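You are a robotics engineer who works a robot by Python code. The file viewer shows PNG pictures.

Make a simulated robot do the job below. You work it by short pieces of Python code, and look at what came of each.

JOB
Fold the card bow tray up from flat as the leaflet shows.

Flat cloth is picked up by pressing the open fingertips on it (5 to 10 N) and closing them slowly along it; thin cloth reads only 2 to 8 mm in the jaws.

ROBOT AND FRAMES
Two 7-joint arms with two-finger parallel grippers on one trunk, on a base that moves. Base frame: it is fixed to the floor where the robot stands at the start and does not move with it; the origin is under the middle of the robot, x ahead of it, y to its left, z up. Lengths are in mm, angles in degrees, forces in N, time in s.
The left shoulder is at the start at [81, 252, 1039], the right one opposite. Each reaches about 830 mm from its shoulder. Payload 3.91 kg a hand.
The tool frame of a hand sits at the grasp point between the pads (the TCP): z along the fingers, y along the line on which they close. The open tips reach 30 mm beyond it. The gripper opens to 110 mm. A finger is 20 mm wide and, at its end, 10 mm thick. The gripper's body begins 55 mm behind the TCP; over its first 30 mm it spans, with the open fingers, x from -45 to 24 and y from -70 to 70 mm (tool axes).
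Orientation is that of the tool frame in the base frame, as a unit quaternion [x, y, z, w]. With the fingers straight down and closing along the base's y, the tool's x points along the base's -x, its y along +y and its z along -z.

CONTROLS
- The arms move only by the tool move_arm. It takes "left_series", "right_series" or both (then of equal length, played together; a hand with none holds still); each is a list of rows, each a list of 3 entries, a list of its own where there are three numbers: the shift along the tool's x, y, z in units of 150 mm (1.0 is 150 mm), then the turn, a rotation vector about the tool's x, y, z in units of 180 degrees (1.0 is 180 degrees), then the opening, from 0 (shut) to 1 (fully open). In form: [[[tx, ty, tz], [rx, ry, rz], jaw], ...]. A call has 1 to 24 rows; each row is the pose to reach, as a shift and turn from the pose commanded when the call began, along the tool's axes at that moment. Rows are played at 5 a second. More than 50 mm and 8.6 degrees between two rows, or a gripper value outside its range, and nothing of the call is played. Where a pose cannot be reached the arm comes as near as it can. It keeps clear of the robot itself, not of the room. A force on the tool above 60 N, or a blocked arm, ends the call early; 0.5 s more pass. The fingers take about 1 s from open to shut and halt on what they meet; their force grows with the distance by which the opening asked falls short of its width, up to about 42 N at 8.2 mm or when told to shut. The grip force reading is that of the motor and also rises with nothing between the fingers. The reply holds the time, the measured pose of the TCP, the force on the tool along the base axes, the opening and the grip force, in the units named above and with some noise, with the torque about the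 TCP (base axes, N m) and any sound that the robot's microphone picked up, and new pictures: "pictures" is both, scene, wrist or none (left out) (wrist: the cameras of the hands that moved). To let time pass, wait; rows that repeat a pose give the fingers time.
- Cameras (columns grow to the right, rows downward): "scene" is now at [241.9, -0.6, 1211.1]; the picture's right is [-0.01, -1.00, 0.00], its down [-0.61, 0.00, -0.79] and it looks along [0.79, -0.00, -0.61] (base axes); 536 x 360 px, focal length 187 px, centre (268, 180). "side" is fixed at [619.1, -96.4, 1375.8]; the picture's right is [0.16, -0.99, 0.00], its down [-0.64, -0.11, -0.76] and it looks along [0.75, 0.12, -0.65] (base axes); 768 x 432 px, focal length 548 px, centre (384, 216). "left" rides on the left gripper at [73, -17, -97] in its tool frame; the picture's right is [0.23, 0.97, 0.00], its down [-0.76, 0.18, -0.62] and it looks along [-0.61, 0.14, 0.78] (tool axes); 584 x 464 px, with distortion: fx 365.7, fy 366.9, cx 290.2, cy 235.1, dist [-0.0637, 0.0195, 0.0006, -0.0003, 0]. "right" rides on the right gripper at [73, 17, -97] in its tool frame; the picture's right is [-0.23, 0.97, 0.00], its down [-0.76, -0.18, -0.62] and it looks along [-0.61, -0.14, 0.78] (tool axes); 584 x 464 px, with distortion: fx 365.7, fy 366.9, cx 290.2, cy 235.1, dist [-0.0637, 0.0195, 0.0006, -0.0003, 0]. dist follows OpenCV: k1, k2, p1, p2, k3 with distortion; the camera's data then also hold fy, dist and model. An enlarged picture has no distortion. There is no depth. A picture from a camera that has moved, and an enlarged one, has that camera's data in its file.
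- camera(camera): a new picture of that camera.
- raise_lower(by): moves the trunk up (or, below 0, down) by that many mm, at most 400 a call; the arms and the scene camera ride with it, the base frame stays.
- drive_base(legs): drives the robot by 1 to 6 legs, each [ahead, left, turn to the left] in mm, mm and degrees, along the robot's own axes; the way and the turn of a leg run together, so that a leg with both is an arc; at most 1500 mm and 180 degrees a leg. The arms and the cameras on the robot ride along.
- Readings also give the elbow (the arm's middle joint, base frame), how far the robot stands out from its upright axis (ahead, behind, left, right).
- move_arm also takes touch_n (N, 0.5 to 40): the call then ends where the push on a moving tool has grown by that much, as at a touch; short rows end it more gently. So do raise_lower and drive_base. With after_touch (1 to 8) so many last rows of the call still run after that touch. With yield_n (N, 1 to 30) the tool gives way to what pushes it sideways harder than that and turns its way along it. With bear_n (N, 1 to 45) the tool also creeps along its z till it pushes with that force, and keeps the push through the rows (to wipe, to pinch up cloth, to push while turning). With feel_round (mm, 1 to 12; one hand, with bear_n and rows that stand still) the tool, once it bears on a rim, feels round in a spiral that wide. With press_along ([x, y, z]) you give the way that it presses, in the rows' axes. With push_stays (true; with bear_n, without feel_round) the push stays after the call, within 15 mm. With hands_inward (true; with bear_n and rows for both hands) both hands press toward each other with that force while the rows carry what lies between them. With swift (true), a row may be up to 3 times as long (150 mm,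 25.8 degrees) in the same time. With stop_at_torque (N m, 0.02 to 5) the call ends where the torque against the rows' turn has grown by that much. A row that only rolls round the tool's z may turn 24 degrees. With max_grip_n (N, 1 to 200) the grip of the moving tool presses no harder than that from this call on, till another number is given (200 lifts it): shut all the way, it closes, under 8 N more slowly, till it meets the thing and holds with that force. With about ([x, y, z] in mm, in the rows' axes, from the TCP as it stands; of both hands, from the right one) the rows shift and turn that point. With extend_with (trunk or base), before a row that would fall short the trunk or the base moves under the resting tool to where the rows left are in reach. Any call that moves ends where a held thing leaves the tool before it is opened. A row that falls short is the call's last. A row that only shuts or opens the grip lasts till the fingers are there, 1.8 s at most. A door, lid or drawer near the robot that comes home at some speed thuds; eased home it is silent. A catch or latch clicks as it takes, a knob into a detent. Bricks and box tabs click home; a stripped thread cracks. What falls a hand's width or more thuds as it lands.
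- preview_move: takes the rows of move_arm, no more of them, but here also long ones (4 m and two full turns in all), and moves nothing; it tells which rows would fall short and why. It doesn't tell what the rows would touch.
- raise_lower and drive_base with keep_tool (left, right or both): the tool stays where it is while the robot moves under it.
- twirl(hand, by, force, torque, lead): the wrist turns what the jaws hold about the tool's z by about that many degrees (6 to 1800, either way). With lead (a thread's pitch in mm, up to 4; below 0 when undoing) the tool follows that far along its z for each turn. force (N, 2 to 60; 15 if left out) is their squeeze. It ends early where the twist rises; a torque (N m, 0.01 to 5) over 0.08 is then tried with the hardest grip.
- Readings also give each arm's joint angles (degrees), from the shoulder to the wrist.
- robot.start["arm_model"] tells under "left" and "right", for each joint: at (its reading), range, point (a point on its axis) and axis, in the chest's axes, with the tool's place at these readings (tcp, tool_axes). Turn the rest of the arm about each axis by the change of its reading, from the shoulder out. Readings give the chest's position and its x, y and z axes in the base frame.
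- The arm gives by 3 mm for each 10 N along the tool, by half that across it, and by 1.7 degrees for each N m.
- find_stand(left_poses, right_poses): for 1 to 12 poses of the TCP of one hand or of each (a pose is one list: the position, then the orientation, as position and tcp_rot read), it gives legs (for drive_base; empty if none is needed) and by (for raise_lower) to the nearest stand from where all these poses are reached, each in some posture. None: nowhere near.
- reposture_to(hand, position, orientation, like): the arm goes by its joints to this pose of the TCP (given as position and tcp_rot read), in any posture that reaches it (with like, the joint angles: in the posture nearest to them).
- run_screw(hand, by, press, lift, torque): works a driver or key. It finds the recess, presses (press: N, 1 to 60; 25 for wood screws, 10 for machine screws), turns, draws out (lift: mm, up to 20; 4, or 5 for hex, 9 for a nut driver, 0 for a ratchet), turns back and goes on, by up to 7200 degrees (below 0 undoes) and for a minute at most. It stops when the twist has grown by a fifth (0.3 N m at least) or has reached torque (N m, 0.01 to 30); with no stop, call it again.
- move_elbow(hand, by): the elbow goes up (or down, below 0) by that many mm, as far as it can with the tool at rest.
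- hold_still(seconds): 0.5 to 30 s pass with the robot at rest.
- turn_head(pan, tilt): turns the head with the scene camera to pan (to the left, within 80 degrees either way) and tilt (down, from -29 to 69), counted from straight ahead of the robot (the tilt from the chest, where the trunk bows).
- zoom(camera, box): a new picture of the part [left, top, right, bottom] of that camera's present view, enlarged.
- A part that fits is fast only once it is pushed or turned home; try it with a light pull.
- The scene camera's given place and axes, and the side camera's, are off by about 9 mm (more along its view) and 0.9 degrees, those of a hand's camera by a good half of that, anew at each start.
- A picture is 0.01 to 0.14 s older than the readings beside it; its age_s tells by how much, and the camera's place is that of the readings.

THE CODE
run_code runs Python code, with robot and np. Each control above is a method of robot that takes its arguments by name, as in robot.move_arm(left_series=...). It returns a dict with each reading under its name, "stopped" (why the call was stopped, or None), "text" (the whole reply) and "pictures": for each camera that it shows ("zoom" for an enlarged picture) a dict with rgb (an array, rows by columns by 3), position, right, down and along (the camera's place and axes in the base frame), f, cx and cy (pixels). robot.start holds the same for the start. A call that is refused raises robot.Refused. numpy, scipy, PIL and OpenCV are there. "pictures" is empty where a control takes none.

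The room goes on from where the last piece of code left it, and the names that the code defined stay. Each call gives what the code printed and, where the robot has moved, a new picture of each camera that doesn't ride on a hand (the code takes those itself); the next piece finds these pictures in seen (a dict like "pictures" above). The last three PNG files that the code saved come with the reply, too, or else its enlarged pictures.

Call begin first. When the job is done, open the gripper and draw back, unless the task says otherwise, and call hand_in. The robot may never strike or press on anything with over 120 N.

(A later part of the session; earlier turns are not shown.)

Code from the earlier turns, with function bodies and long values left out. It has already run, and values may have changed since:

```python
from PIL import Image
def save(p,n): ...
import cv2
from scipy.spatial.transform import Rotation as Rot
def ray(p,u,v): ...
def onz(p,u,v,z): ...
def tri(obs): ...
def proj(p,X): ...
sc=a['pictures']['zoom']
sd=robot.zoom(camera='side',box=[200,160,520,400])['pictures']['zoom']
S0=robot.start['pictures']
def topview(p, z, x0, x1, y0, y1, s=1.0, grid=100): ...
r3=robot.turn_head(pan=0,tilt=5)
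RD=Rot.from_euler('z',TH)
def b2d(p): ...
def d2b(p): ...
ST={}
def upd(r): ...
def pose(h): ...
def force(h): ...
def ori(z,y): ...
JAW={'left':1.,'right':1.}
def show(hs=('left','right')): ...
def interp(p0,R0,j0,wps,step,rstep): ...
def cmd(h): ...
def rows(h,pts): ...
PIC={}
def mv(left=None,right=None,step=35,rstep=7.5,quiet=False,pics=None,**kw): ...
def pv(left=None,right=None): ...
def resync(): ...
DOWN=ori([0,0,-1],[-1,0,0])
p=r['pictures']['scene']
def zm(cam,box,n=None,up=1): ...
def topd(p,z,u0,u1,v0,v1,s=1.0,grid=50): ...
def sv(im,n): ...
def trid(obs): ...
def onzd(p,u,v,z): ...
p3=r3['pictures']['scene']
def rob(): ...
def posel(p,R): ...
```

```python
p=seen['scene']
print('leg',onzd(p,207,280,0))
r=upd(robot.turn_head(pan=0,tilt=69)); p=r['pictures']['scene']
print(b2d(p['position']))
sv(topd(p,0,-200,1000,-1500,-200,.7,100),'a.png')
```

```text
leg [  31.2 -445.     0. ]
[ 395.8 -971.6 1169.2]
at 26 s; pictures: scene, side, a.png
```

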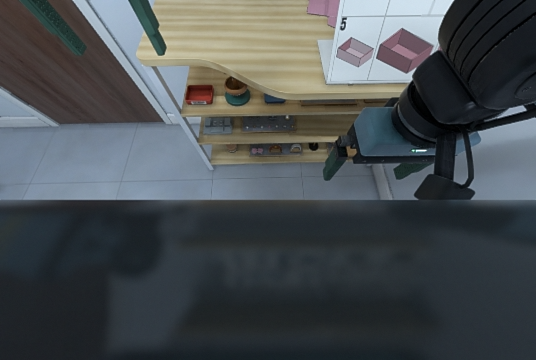

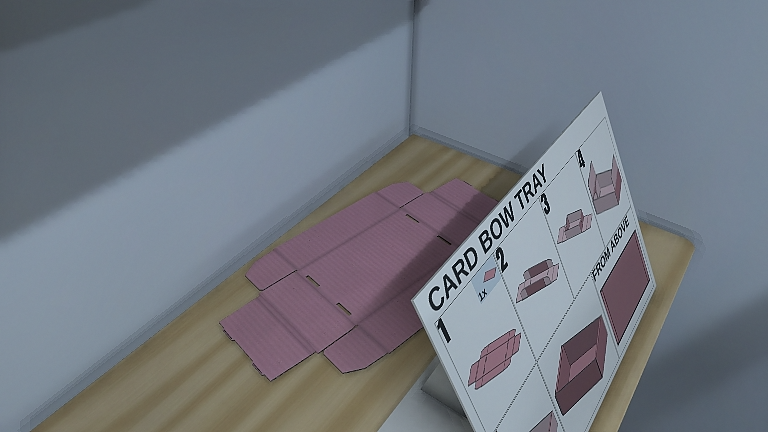

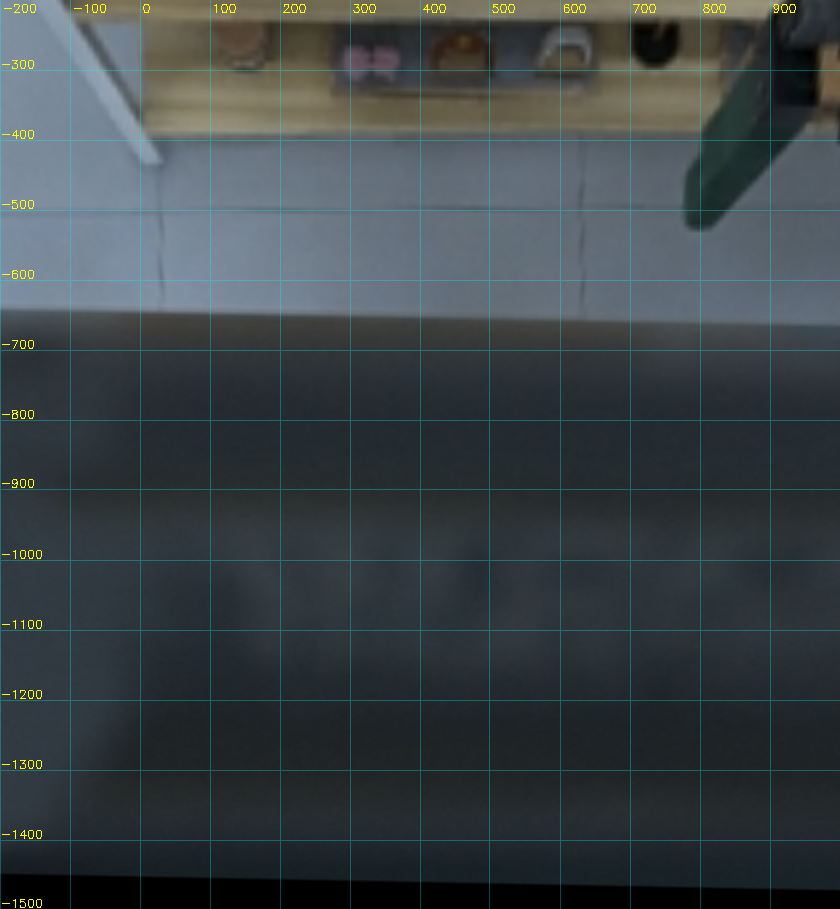

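```python
upd(robot.turn_head(pan=0,tilt=45))
mv(right=[([540,-830,880],ori([0,-.6,-.8],[-1,0,0]))],pics='wrist')
p=PIC['right'];save(p,'a.png')
sv(topd(p,250,-100,900,-1500,-500,.7,100),'b.png')
```

```text
right p [ 539.6 -828.9  879. ] z [-0.0, -0.6, -0.8] y [-1.0, -0.0, 0.0] F [ 0.2 -0.7  0.1] w 110.2 g 0.0 elb [ 825. -825. 1013.] q [117, 37, -84, 114, -57, 102, -100]
   time: 28.5
   right joints allow a turn about the tool's z of: [310.0, -80.0]
at 28 s; pictures: scene, side, a.png, b.png
```

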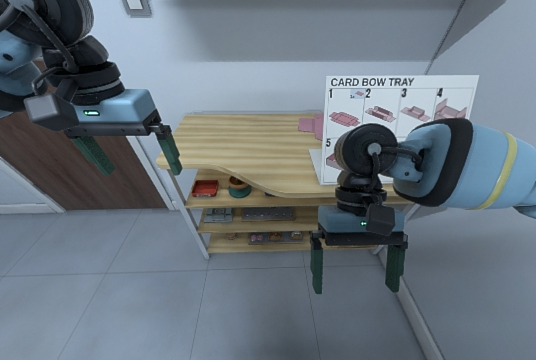

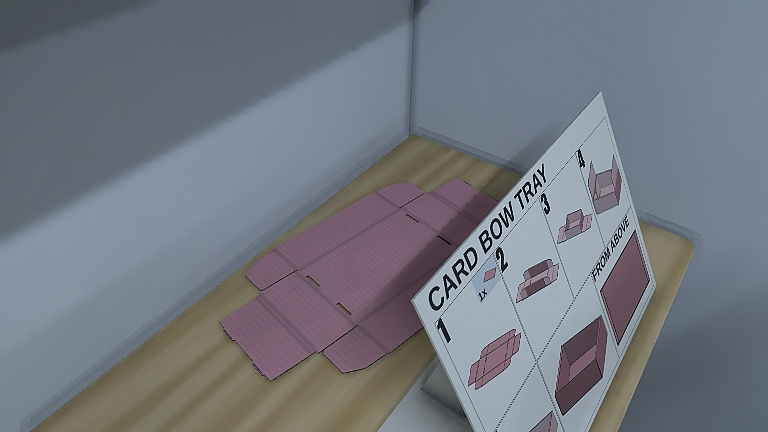

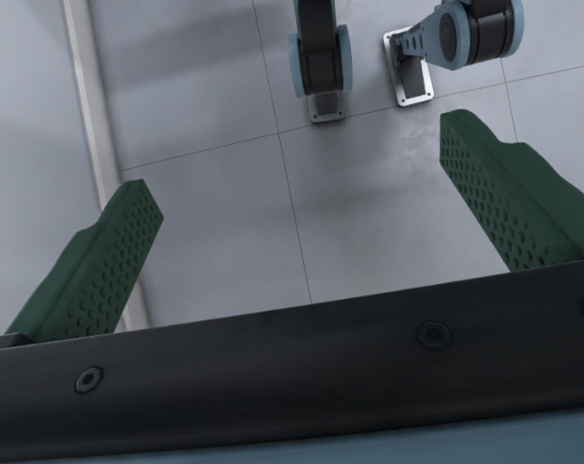

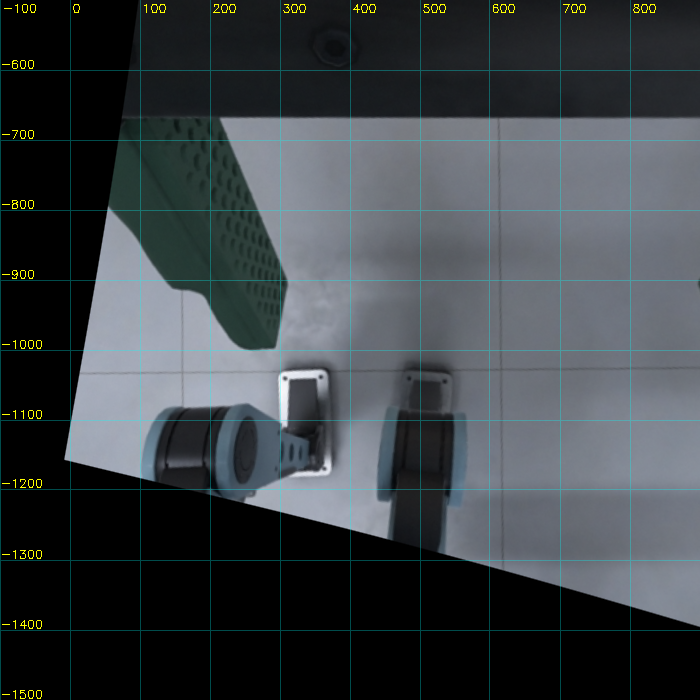

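```python
mv(right=[([500,-850,1010],DOWN)])
def goto(U,V,hd,**kw):
    x,y,h=ST['robot x, y, heading']; t=d2b([U,V,0])[:2]-[x,y]
    c,s=np.cos(np.radians(h)),np.sin(np.radians(h))
    legs=[]
    if np.linalg.norm(t)>5: legs.append([float(c*t[0]+s*t[1]),float(-s*t[0]+c*t[1]),0])
    if abs(hd+63.4-h)>1: legs.append([0,0,float(hd+63.4-h)])
    r=upd(robot.drive_base(legs=legs,**kw)); resync(); rob(); show(); return r
goto(60,-1000,-45)
```

```text
right p [ 499.5 -849.  1008.8] z [0.01, 0.01, -1.0] y [-1.0, 0.0, -0.01] F [-0.2 -0.1  0.9] w 110.2 g 0.1 elb [ 801. -822. 1140.] q [142, 31, -75, 129, -62, 99, -80]
   time: 30.0
   right joints allow a turn about the tool's z of: [260.0, -100.0]
robot [  63.4 -997.4] heading rel wall -45.2 chest [ 108.5 -952.2 1048. ] stands [538.0, 316.0, 534.0, 470.0] trunk [-298.0, 216.0]
left p [ 255.4 -498.6  998.6] z [0.0, 0.0, -1.0] y [-0.7, 0.71, 0.0] F [0.  0.1 0.4] w 109.9 g 0.0 elb [ -18. -429. 1067.] q [128, 43, -69, 105, -80, 112, -115]
right p [ 366.9 -838.6 1008.4] z [0.01, -0.0, -1.0] y [-0.72, 0.7, -0.0] F [ 0.  -0.7  0.3] w 110.2 g 0.0 elb [  603. -1028.  1139.] q [142, 32, -75, 129, -62, 99, -80]
   time: 35.4
at 35 s; pictures: scene, side
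```

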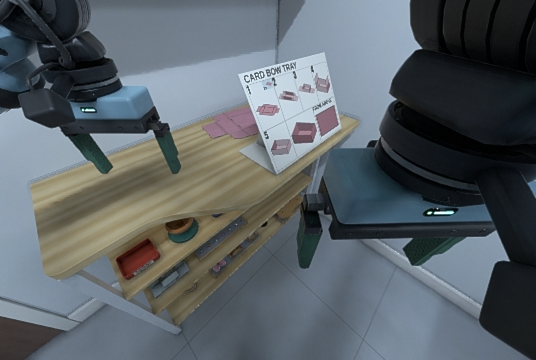

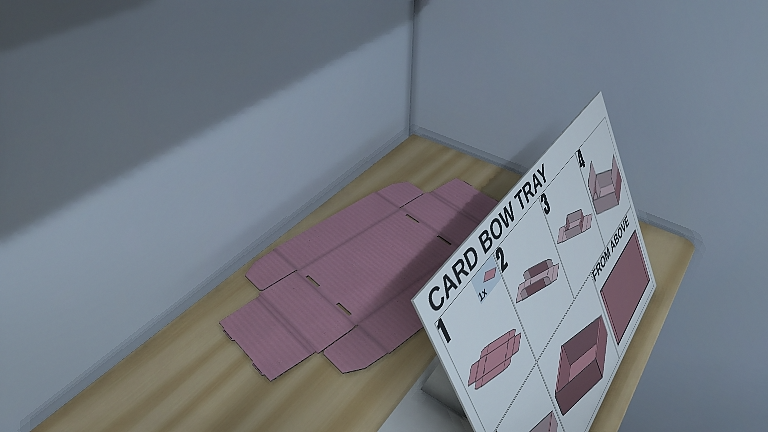

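```python
goto(130,-745,-45)
DL=ori([0,0,-1],[0,1,0])   # camera toward -U
mv(left=[([400,-200,900],DL,0)],pics='wrist'); save(PIC['left'],'a.png')
```

```text
robot [ 126.  -747.4] heading rel wall -45.3 chest [ 172.9 -701.3 1047.3] stands [537.0, 316.0, 534.0, 470.0] trunk [-298.0, 216.0]
left p [ 321.8 -249.8  999.1] z [0.0, 0.0, -1.0] y [-0.7, 0.71, 0.0] F [ 0.3 -0.2  0.9] w 109.9 g 0.1 elb [  46. -181. 1068.] q [128, 43, -69, 105, -80, 112, -115]
right p [ 431.6 -587.3 1008.1] z [0.01, -0.0, -1.0] y [-0.72, 0.7, -0.0] F [ 0.7 -0.7 -0.1] w 110.2 g 0.0 elb [ 666. -779. 1141.] q [142, 32, -75, 129, -62, 99, -80]
   time: 37.8
left p [ 400.  -198.2  899.6] z [-0.01, -0.0, -1.0] y [-0.0, 1.0, -0.0] F [-0.2  0.2  0.4] w 0.1 g 32.6 elb [  94. -189. 1050.] q [126, 35, -85, 87, -88, 97, -172]
   time: 39.4
   left joints allow a turn about the tool's z of: [0.0, -340.0]
at 39 s; pictures: scene, side, a.png
```

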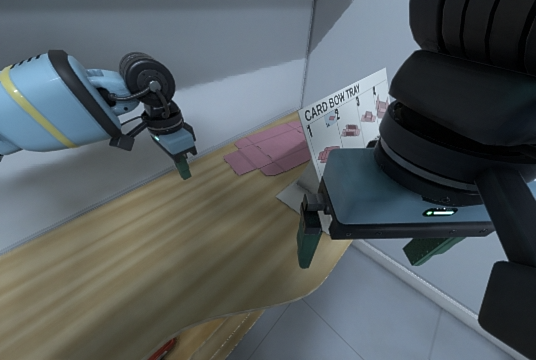

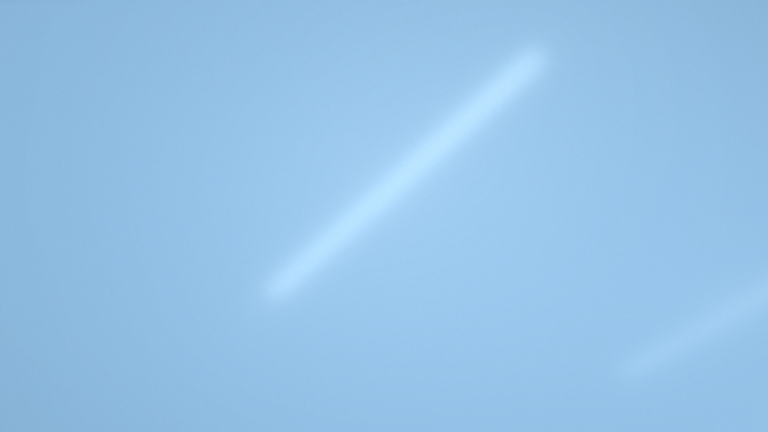

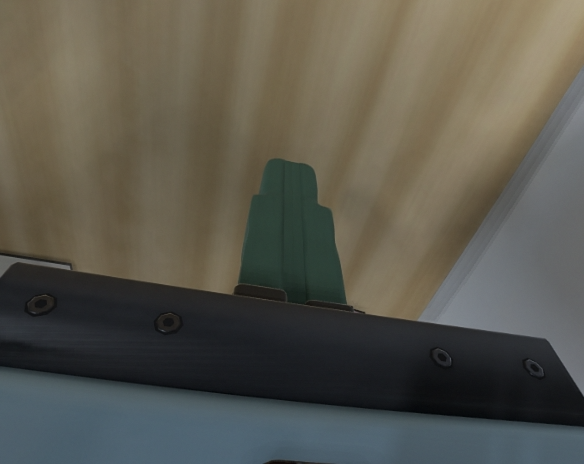

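```python
DL=ori([0,0,-1],[-.3,1,0])
mv(left=[([450,-180,830],DL)])
mv(left=[([450,-180,780],DL)],touch_n=3,step=5)
r=upd(robot.hold_still(seconds=.5));show(['left'])
mv(left=[([450,-180,850],DL)])
mv(left=[([500,-140,870],ori([0.1,0,-1],[-.2,1,0]),110)],pics='wrist'); save(PIC['left'],'a.png')
```

```text
left p [ 449.  -179.6  830. ] z [-0.0, 0.0, -1.0] y [-0.29, 0.96, 0.0] F [ 0.  -0.3 -0.4] w 0.1 g 32.7 elb [ 144. -205. 1020.] q [120, 26, -87, 72, -93, 90, -162]
   time: 40.5
   left joints allow a turn about the tool's z of: [10.0, -330.0]
STOPPED: stopped in row 6 (left hand): the force on the tool changed by as much as was asked; the commanded pose now lies on the row's line, as far along as the tool got
left p [ 448.5 -178.9  810.1] z [-0.0, 0.0, -1.0] y [-0.29, 0.96, 0.0] F [ 0.2  0.  -0.1] w 0.1 g 32.5 elb [ 141. -206. 1010.] q [119, 26, -88, 72, -94, 89, -163]
   time: 42.2
   left joints allow a turn about the tool's z of: [10.0, -330.0]
   stopped in row 6 (left hand): the force on the tool changed by as much as was asked; the commanded pose now lies on the row's line, as far along as the tool got
left p [ 448.5 -178.9  810.1] z [-0.0, 0.0, -1.0] y [-0.29, 0.96, 0.0] F [-1.  -0.6 -0.3] w 0.1 g 32.8 elb [ 141. -206. 1010.] q [119, 26, -88, 72, -94, 89, -163]
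   time: 42.7
left p [ 449.3 -179.2  850.2] z [0.01, -0.0, -1.0] y [-0.29, 0.96, -0.01] F [-0.9  0.1  0.5] w 0.1 g 32.5 elb [ 139. -204. 1027.] q [122, 27, -86, 72, -92, 92, -162]
   time: 43.4
   left joints allow a turn about the tool's z of: [10.0, -330.0]
left p [ 478.4 -153.4  863. ] z [0.07, -0.0, -1.0] y [-0.23, 0.97, -0.02] F [ 0.9  0.4 -0.5] w 79.3 g 1.9 elb [ 169. -215. 1035.] q [123, 22, -85, 61, -92, 90, -172]
   time: 44.3
   left hand out of reach, approached as far as the arm can: row 2 (row 2: joint 7 at its end (1 is at the shoulder); short by 26.0 mm and 3.0 degrees)
   left joints allow a turn about the tool's z of: [0.0, -340.0]
at 44 s; pictures: scene, side, a.png
```

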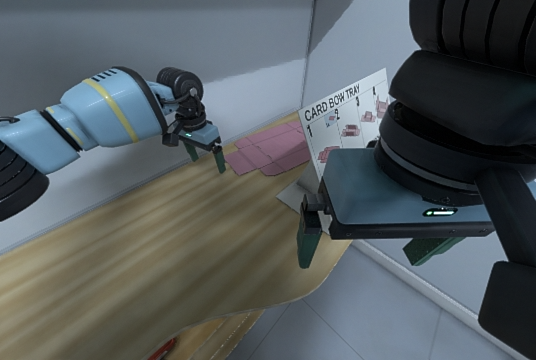

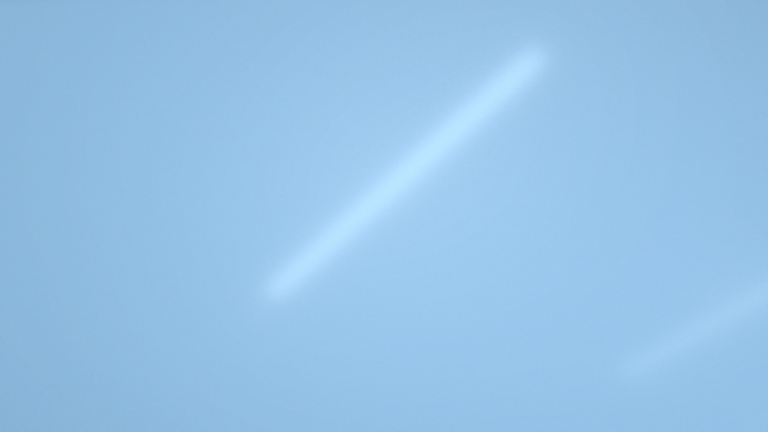

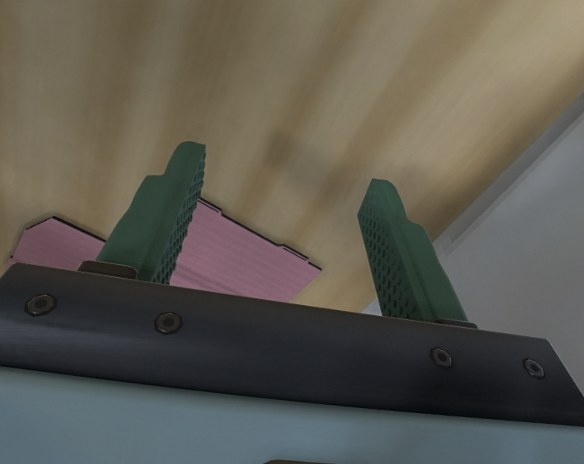

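```python
ZT=780
z=zm('scene',[200,110,320,190],'b.png',2)
a=topd(z,ZT+2,480,800,-330,0,2); b=topd(PIC['left'],ZT+2,480,800,-330,0,2)
sv(np.hstack([a,b]),'a.png')
zm('left',[180,180,340,310],'c.png',1.5);
```

```text
at 44 s; pictures: b.png, a.png, c.png
```

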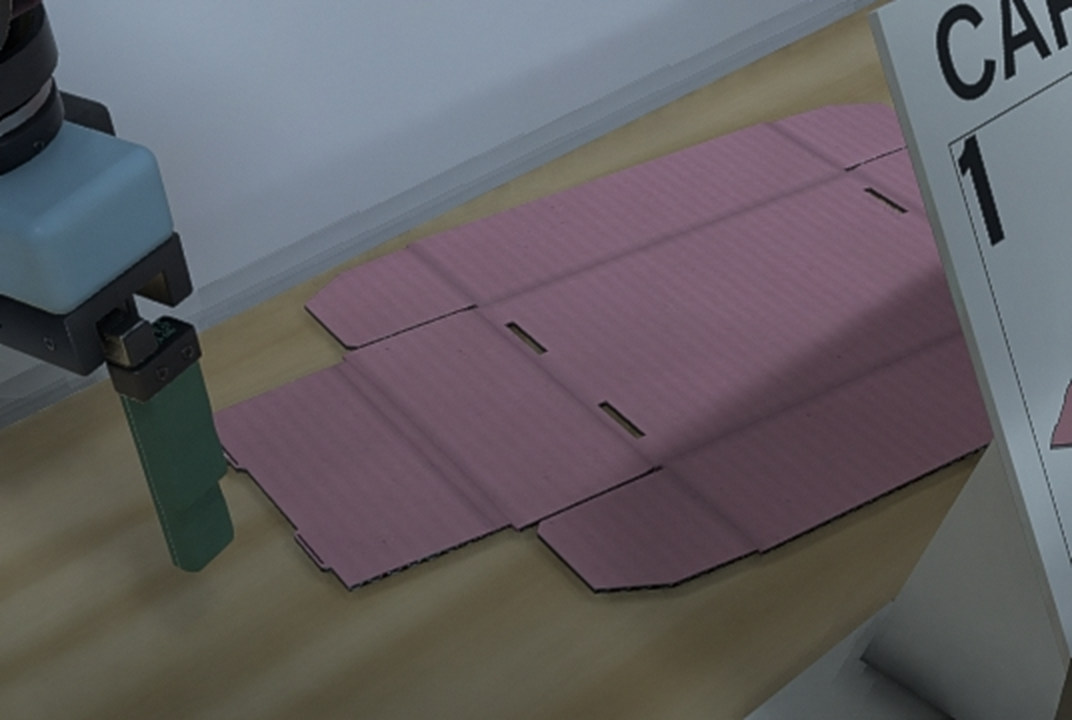

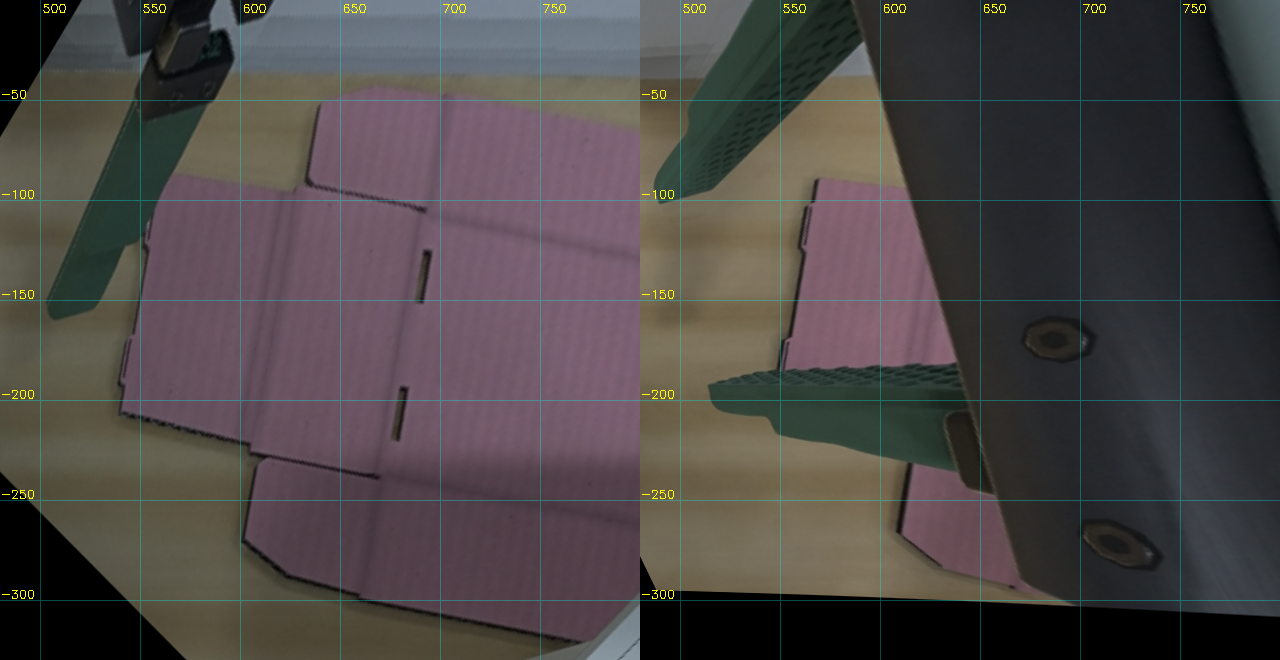

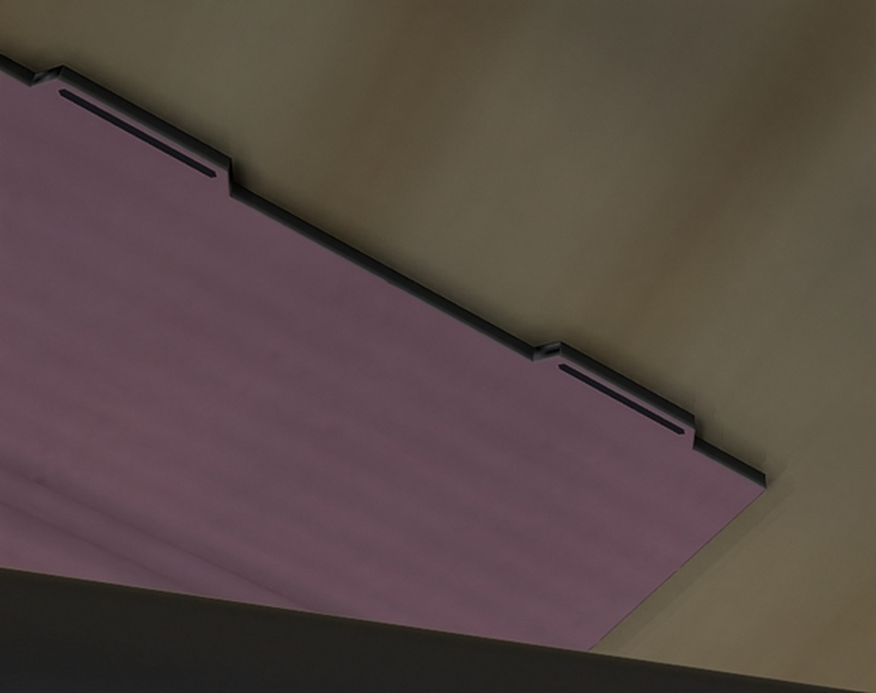

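```python
resync()
def tilt(az,t,flip=False):
    # fingers lean by t deg toward azimuth az; closing line horizontal, to the left of az
    a=np.radians(az);t=np.radians(t)
    return ori([np.cos(a)*np.sin(t),np.sin(a)*np.sin(t),-np.cos(t)],np.array([-np.sin(a),np.cos(a),0])*(-1 if flip else 1))
R=tilt(38,30)
pv(left=[([585,-162,850],R),([585,-162,810],R)])
mv(left=[([500,-170,860],R,60),([585,-162,835],R,60)],pics='wrist'); save(PIC['left'],'a.png')
```

```text
every row is in reach
left p [ 587.5 -163.1  836.1] z [0.39, 0.31, -0.87] y [-0.61, 0.79, 0.0] F [-0.2  0.4 -0.4] w 60.6 g 0.0 elb [ 203. -243. 1008.] q [118, 14, -87, 60, -116, 67, -136]
   time: 46.6
   left joints allow a turn about the tool's z of: [40.0, -330.0]
at 47 s; pictures: scene, side, a.png
```

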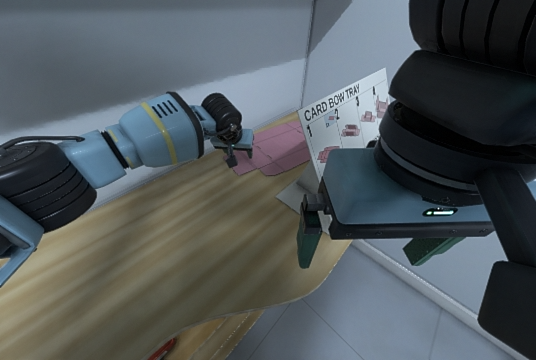

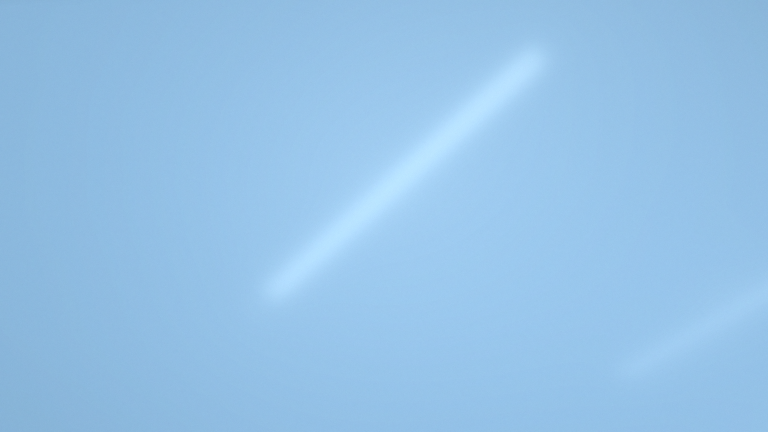

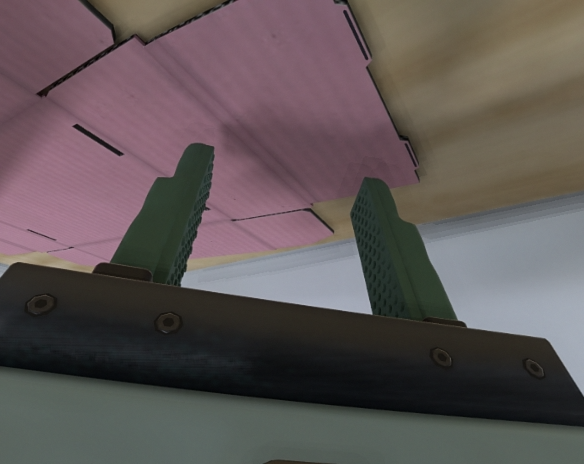

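```python
def down_in_tool(h): return cmd(h)[1].inv().apply([0,0,-1]).tolist()
mv(left=[([585,-162,800],R)],touch_n=3,step=4)
p,_=pose('left')
mv(left=[(p,R),(p,R),(p+[-80,-8,0],R)],step=8,bear_n=5,press_along=down_in_tool('left'),pics='wrist'); save(PIC['left'],'a.png')
```

```text
STOPPED: stopped in row 8 (left hand): the force on the tool changed by as much as was asked; the commanded pose now lies on the row's line, as far along as the tool got
left p [ 587.5 -162.1  814.1] z [0.39, 0.31, -0.87] y [-0.61, 0.79, -0.0] F [-0.7 -0.7  0.6] w 60.6 g 0.1 elb [ 204. -244.  997.] q [116, 14, -87, 60, -117, 64, -136]
   time: 48.6
   left joints allow a turn about the tool's z of: [40.0, -330.0]
   stopped in row 8 (left hand): the force on the tool changed by as much as was asked; the commanded pose now lies on the row's line, as far along as the tool got
left p [ 508.5 -170.7  813.2] z [0.4, 0.31, -0.86] y [-0.62, 0.78, -0.0] F [2.2 1.  4. ] w 60.2 g 0.3 elb [ 126. -202.  996.] q [116, 29, -88, 85, -121, 68, -125]
   time: 51.6
   left joints allow a turn about the tool's z of: [50.0, -330.0]
at 52 s; pictures: scene, side, a.png
```

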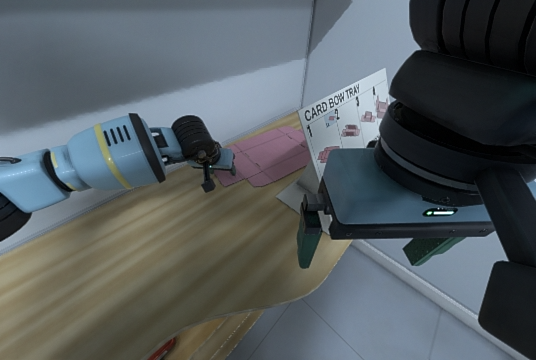

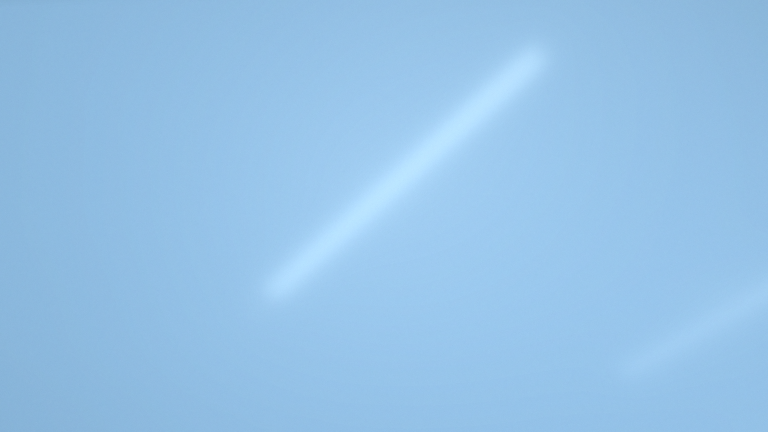

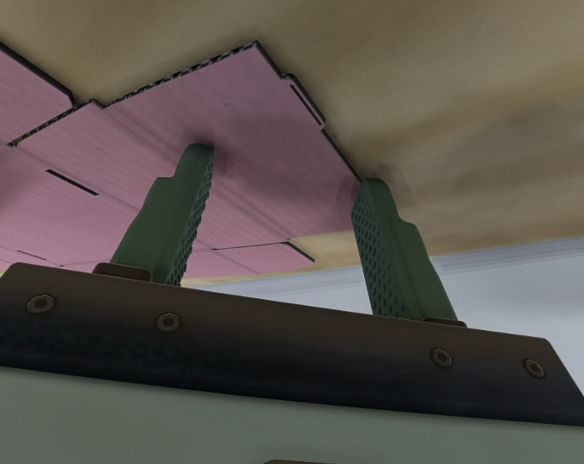

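```python
p,_=pose('left')
mv(left=[(p+[0,0,40],R),([380,-200,920],R)])
z=zm('scene',[170,110,320,210],'b.png',2)
sv(topd(z,ZT+2,400,1000,-400,0,2),'a.png')
```

```text
left p [ 378.7 -200.3  917.9] z [0.39, 0.31, -0.87] y [-0.61, 0.79, 0.01] F [ 0.7 -0.3 -0.6] w 60.2 g 0.1 elb [   9. -177. 1045.] q [124, 50, -82, 116, -112, 82, -121]
   time: 53.5
   left joints allow a turn about the tool's z of: [50.0, -310.0]
at 53 s; pictures: scene, side, b.png, a.png
```

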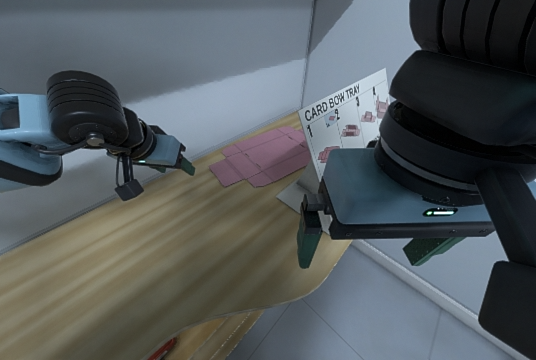

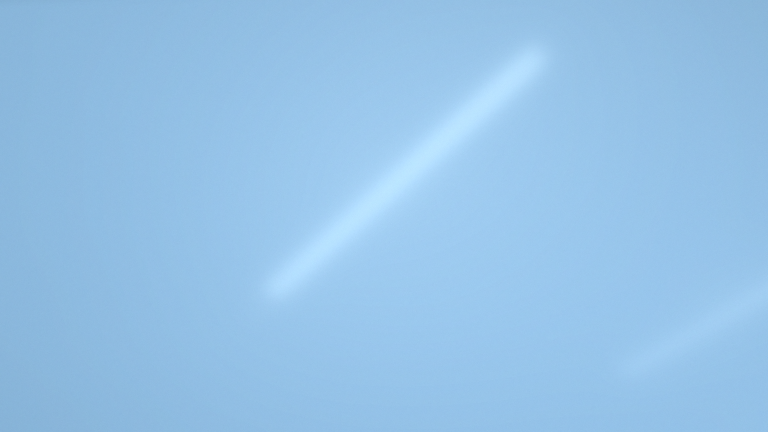

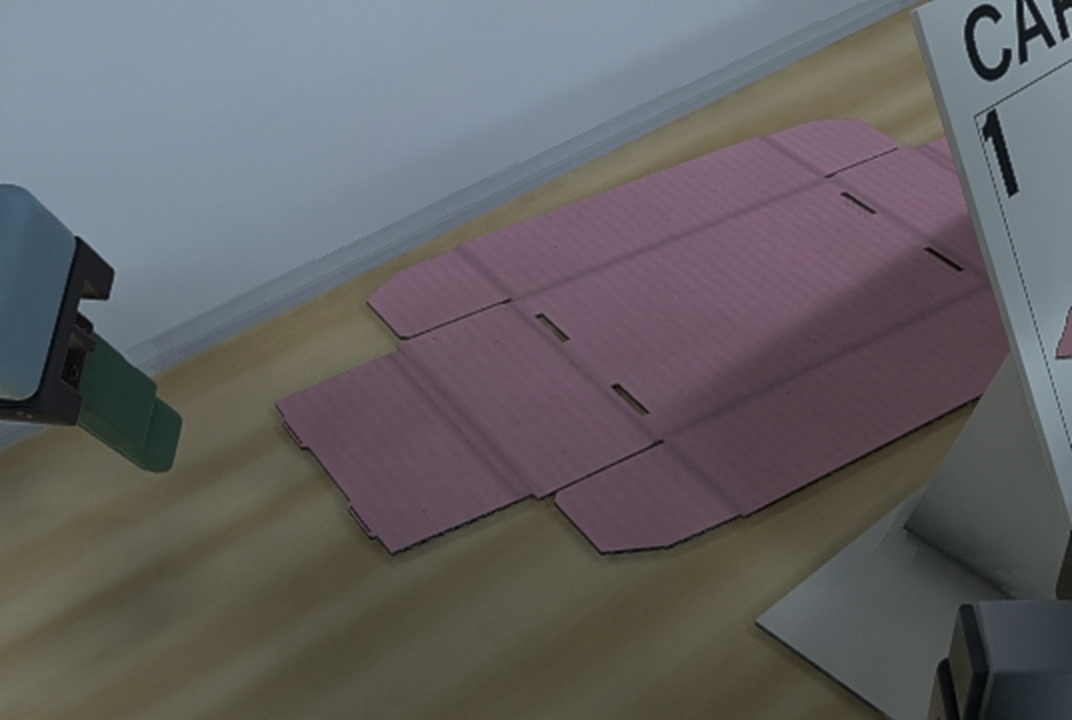

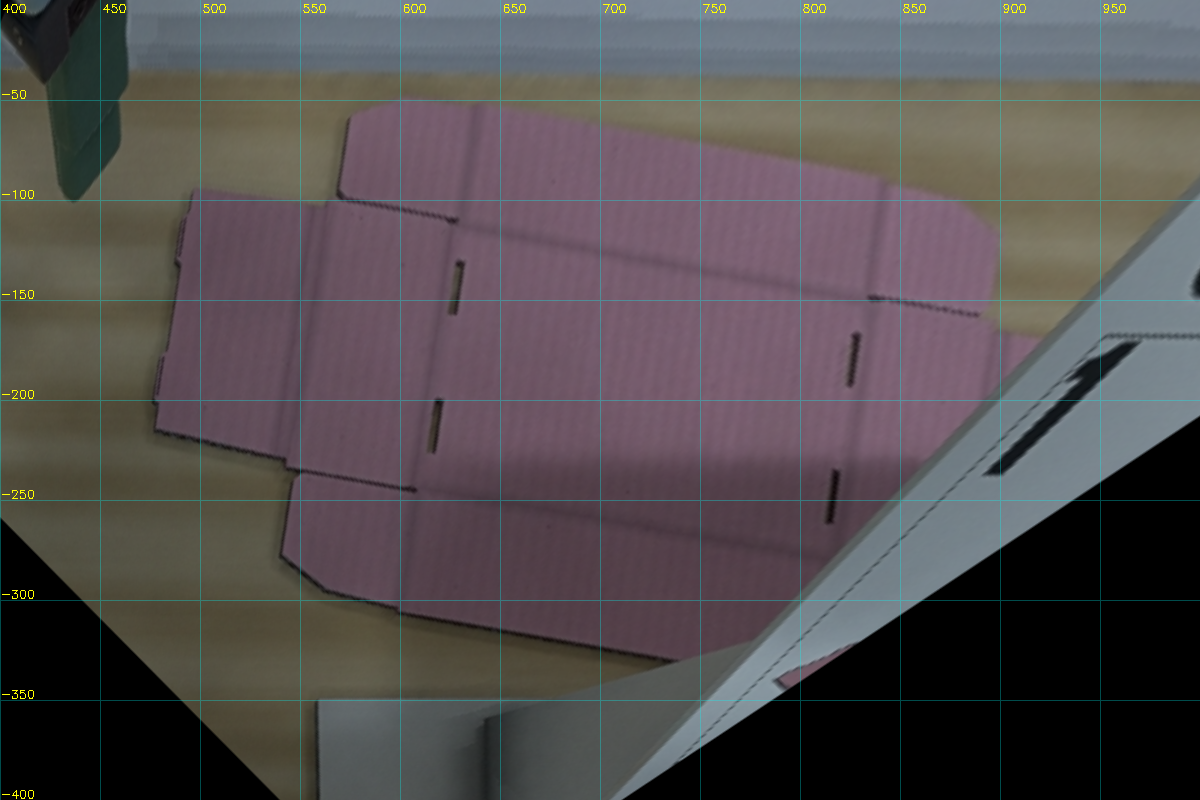

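```python
def rz(a): return Rot.from_euler('z',a,degrees=True)
def press(h,xy,R,jaw,z0=835,z1=800):
    mv(**{h:[([xy[0],xy[1],z0],R,jaw)]},quiet=True)
    mv(**{h:[([xy[0],xy[1],z1],R,jaw)]},touch_n=3,step=5,quiet=True)
    print('touch',pose(h)[0],bool(ST['stopped']))
def drag(h,wps,n=5,step=8,rstep=2,**kw):
    p,R=pose(h); w=[(p,R),(p,R)]+[(p+[d[0],d[1],0],rz(d[2])*R) for d in wps]
    pts=interp(p,R,JAW[h],w,step,rstep)
    for i in range(0,len(pts),24):
        resync(); zz=pose(h)[0][2]
        r=mv(**{h:[([q[0],q[1],zz],Q) for q,Q,j in pts[i:i+24]]},step=45,bear_n=n,press_along=down_in_tool(h),quiet=True,**kw)
        if r['stopped']: break
    show([h])
R=tilt(36,25)
press('left',[590,-172],R,60)
drag('left',[(-60,0,5),(-170,-10,9)],pics='wrist'); save(PIC['left'],'a.png')
```

```text
touch [ 589.3 -173.1  814.4] True
left p [ 419.  -181.6  814.5] z [0.3, 0.3, -0.91] y [-0.7, 0.71, 0.0] F [ 1.8 -0.2  6.1] w 60.7 g 0.4 elb [  59. -184.  999.] q [115, 41, -88, 102, -120, 76, -116]
   time: 62.2
   left joints allow a turn about the tool's z of: [60.0, -320.0]
at 62 s; pictures: scene, side, a.png
```

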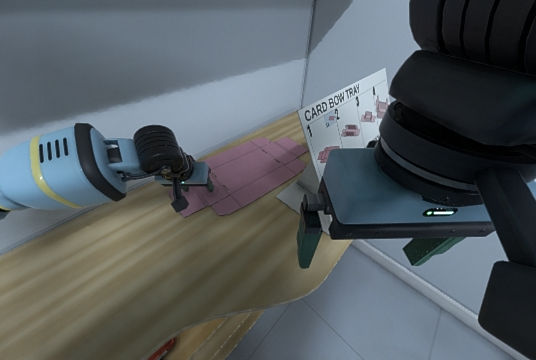

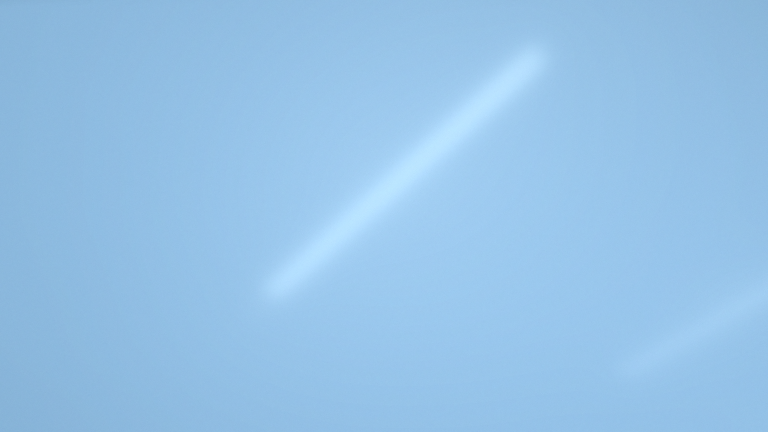

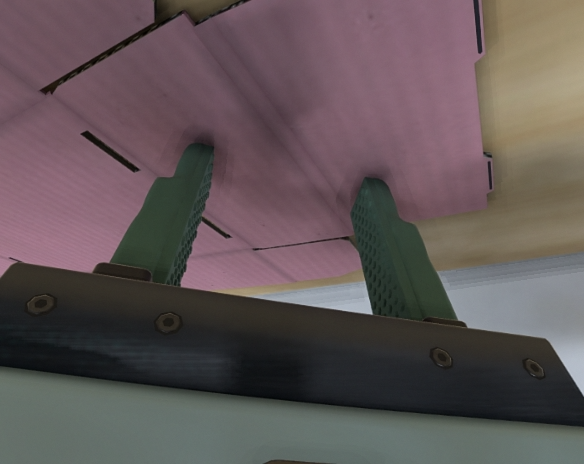

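```python
p,_=pose('left')
R=tilt(45,15)
mv(left=[(p+[0,0,30],None)],quiet=True)
press('left',[560,-180],R,80,z0=840)
drag('left',[(-120,-15,0),(-240,-70,0)])
p,_=pose('left')
mv(left=[(p+[0,0,40],None),([250,-330,980],tilt(60,15))])
sv(topd(robot.camera(camera='scene')['pictures']['scene'],ZT+2,-50,650,-600,0,1.5),'a.png')
```

```text
touch [ 558.9 -180.9  814.9] True
left p [ 317.  -250.9  814.1] z [0.18, 0.18, -0.97] y [-0.71, 0.71, 0.0] F [0.3 0.8 4.1] w 80.1 g 0.0 elb [  -5. -177.  998.] q [113, 52, -85, 123, -111, 86, -109]
   time: 74.0
   left joints allow a turn about the tool's z of: [60.0, -290.0]
left p [ 251.3 -331.4  980.3] z [0.13, 0.22, -0.97] y [-0.87, 0.5, 0.0] F [-0.1  1.1 -0.3] w 80.2 g 0.0 elb [  -5. -181. 1094.] q [135, 52, -75, 138, -81, 104, -78]
   time: 75.9
   left joints allow a turn about the tool's z of: [90.0, -250.0]
at 76 s; pictures: scene, side, a.png
```

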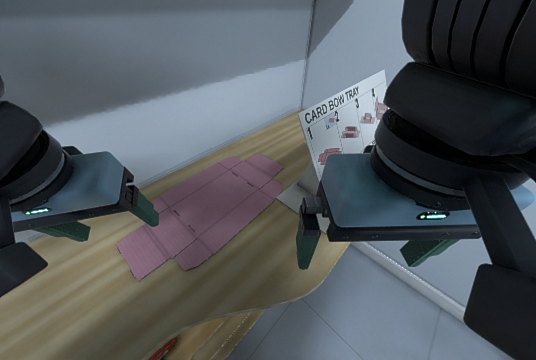

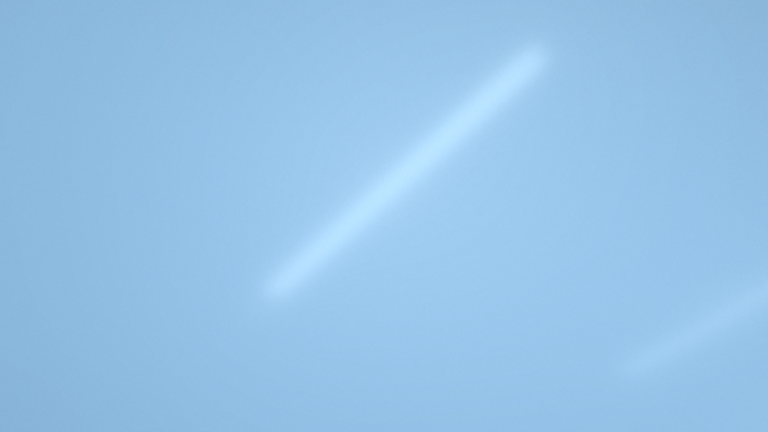

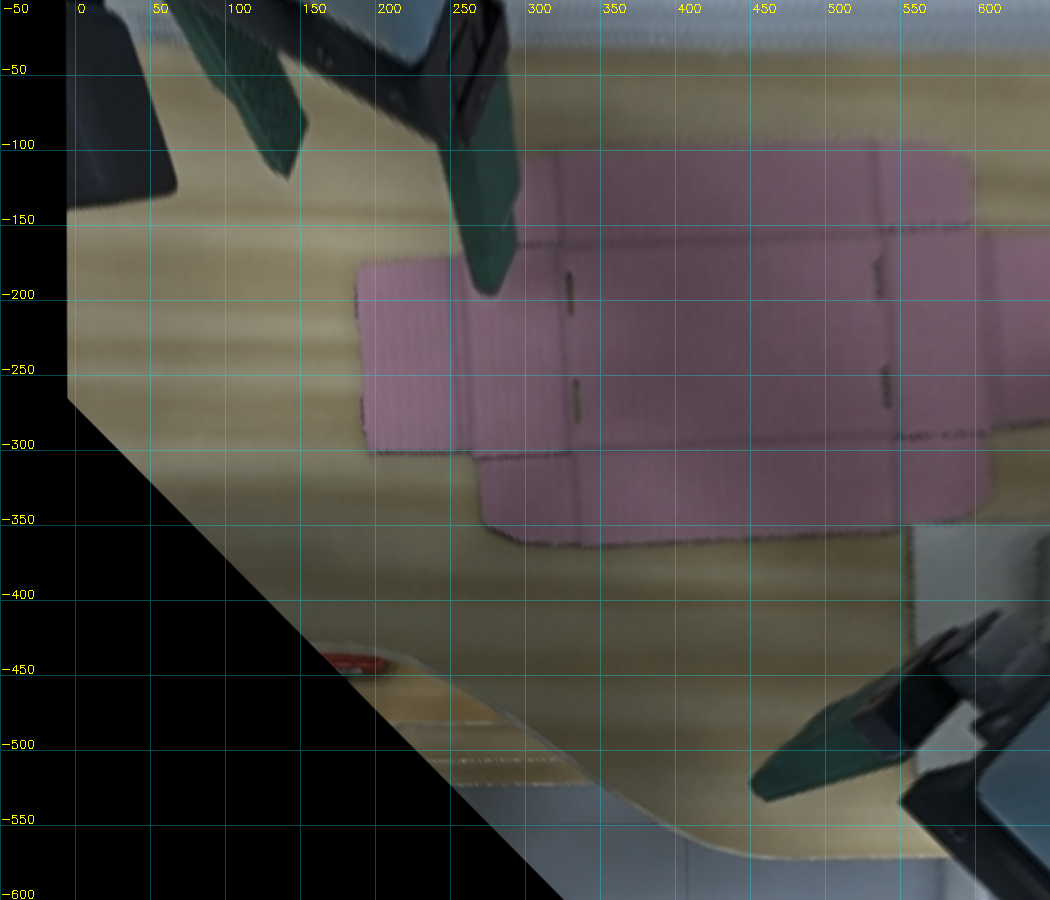

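```python
R=tilt(50,15)
press('left',[435,-230],R,80,z0=840)
drag('left',[(-50,8,0),(-150,0,0)],n=6,step=6)
p,_=pose('left')
mv(left=[(p+[0,0,40],None),([250,-330,980],tilt(60,15))])
sv(topd(robot.camera(camera='scene')['pictures']['scene'],ZT+2,-50,650,-600,0,1.5),'a.png')
```

```text
touch [ 436.6 -230.   815.1] True
left p [ 286.6 -229.5  815.2] z [0.16, 0.2, -0.97] y [-0.76, 0.65, 0.0] F [1.9 0.  4.9] w 80.5 g 0.6 elb [ -44. -182. 1013.] q [114, 58, -88, 124, -112, 83, -108]
   time: 86.2
   left joints allow a turn about the tool's z of: [60.0, -300.0]
left p [ 251.3 -329.4  977. ] z [0.12, 0.23, -0.97] y [-0.87, 0.5, 0.0] F [-0.1 -0.2  0.1] w 80.5 g 0.1 elb [  -7. -182. 1099.] q [137, 52, -76, 138, -81, 104, -78]
   time: 88.2
   left joints allow a turn about the tool's z of: [90.0, -250.0]
at 88 s; pictures: scene, side, a.png
```

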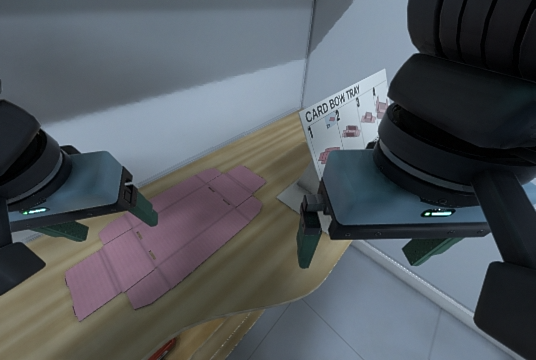

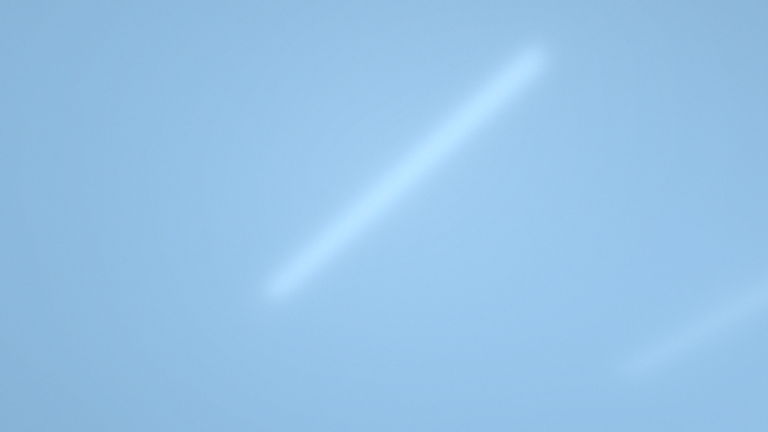

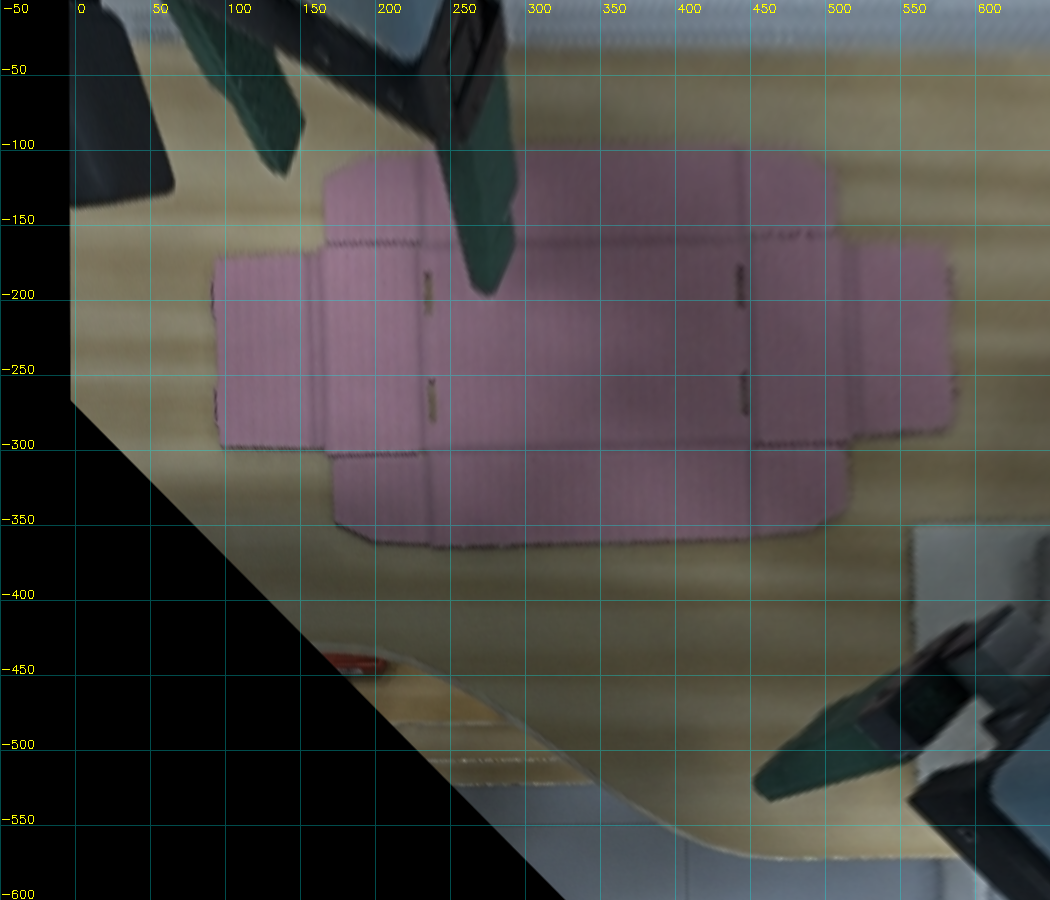

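```python
upd(robot.raise_lower(by=120)); resync()
goto(40,-740,-22)
upd(robot.turn_head(pan=0,tilt=50));
```

```text
robot [  40. -740.] heading rel wall -21.9 chest [  55.1 -703.2 1167. ] stands [435.0, 282.0, 552.0, 446.0] trunk [-421.0, 94.0]
left p [ -10.  -309.7 1097.8] z [0.03, 0.26, -0.97] y [-0.99, 0.11, 0.0] F [0.2 0.1 0.3] w 80.5 g 0.0 elb [-287. -277. 1159.] q [111, 47, -59, 134, -87, 115, -81]
right p [ 257.5 -473.1 1129.5] z [0.0, 0.0, -1.0] y [-0.93, 0.36, -0.0] F [-0.3 -0.6 -0.2] w 110.2 g 0.0 elb [ 527. -537. 1180.] q [116, 26, -59, 125, -70, 115, -77]
   time: 92.8
at 94 s; pictures: scene, side
```

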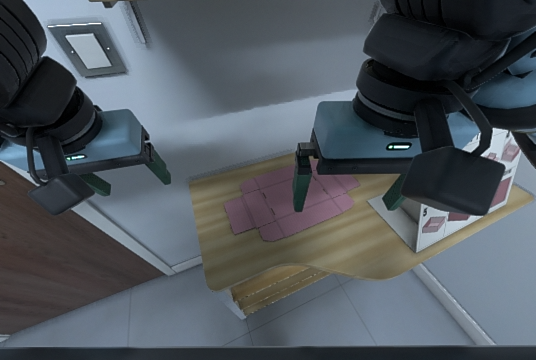

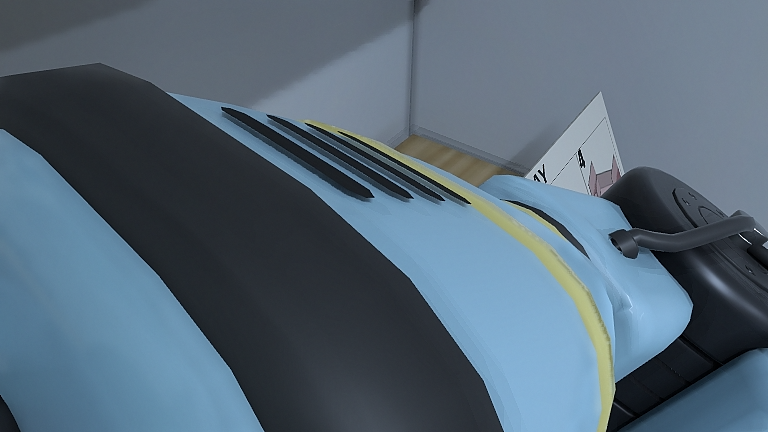

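```python
mv(left=[([0,-330,900],tilt(30,10),110)],right=[([330,-400,900],tilt(90,0),110)],pics='both')
save(PIC['left'],'a.png');save(PIC['right'],'b.png')
print(ST['chest axes'],b2d(PIC['scene']['position']))
```

```text
left p [  -3.3 -329.9  898.6] z [0.15, 0.09, -0.98] y [-0.5, 0.87, 0.01] F [0.9 0.1 1. ] w 110.1 g 0.0 elb [-336. -313. 1078.] q [92, 55, -81, 137, -113, 85, -138]
right p [ 330.4 -399.2  900.2] z [0.01, -0.0, -1.0] y [-1.0, -0.0, -0.01] F [ 0.4 -0.4 -0.1] w 110.2 g 0.0 elb [ 566. -594. 1103.] q [102, 38, -89, 116, -101, 89, -124]
   time: 95.9
   left joints allow a turn about the tool's z of: [30.0, -320.0]
   right joints allow a turn about the tool's z of: [300.0, -50.0]
[[0.6811, 0.6041, -0.4137], [-0.6636, 0.7481, -0.0001], [0.3094, 0.2745, 0.9104]] [ 111.  -564.9 1321.7]
at 96 s; pictures: scene, side, a.png, b.png
```

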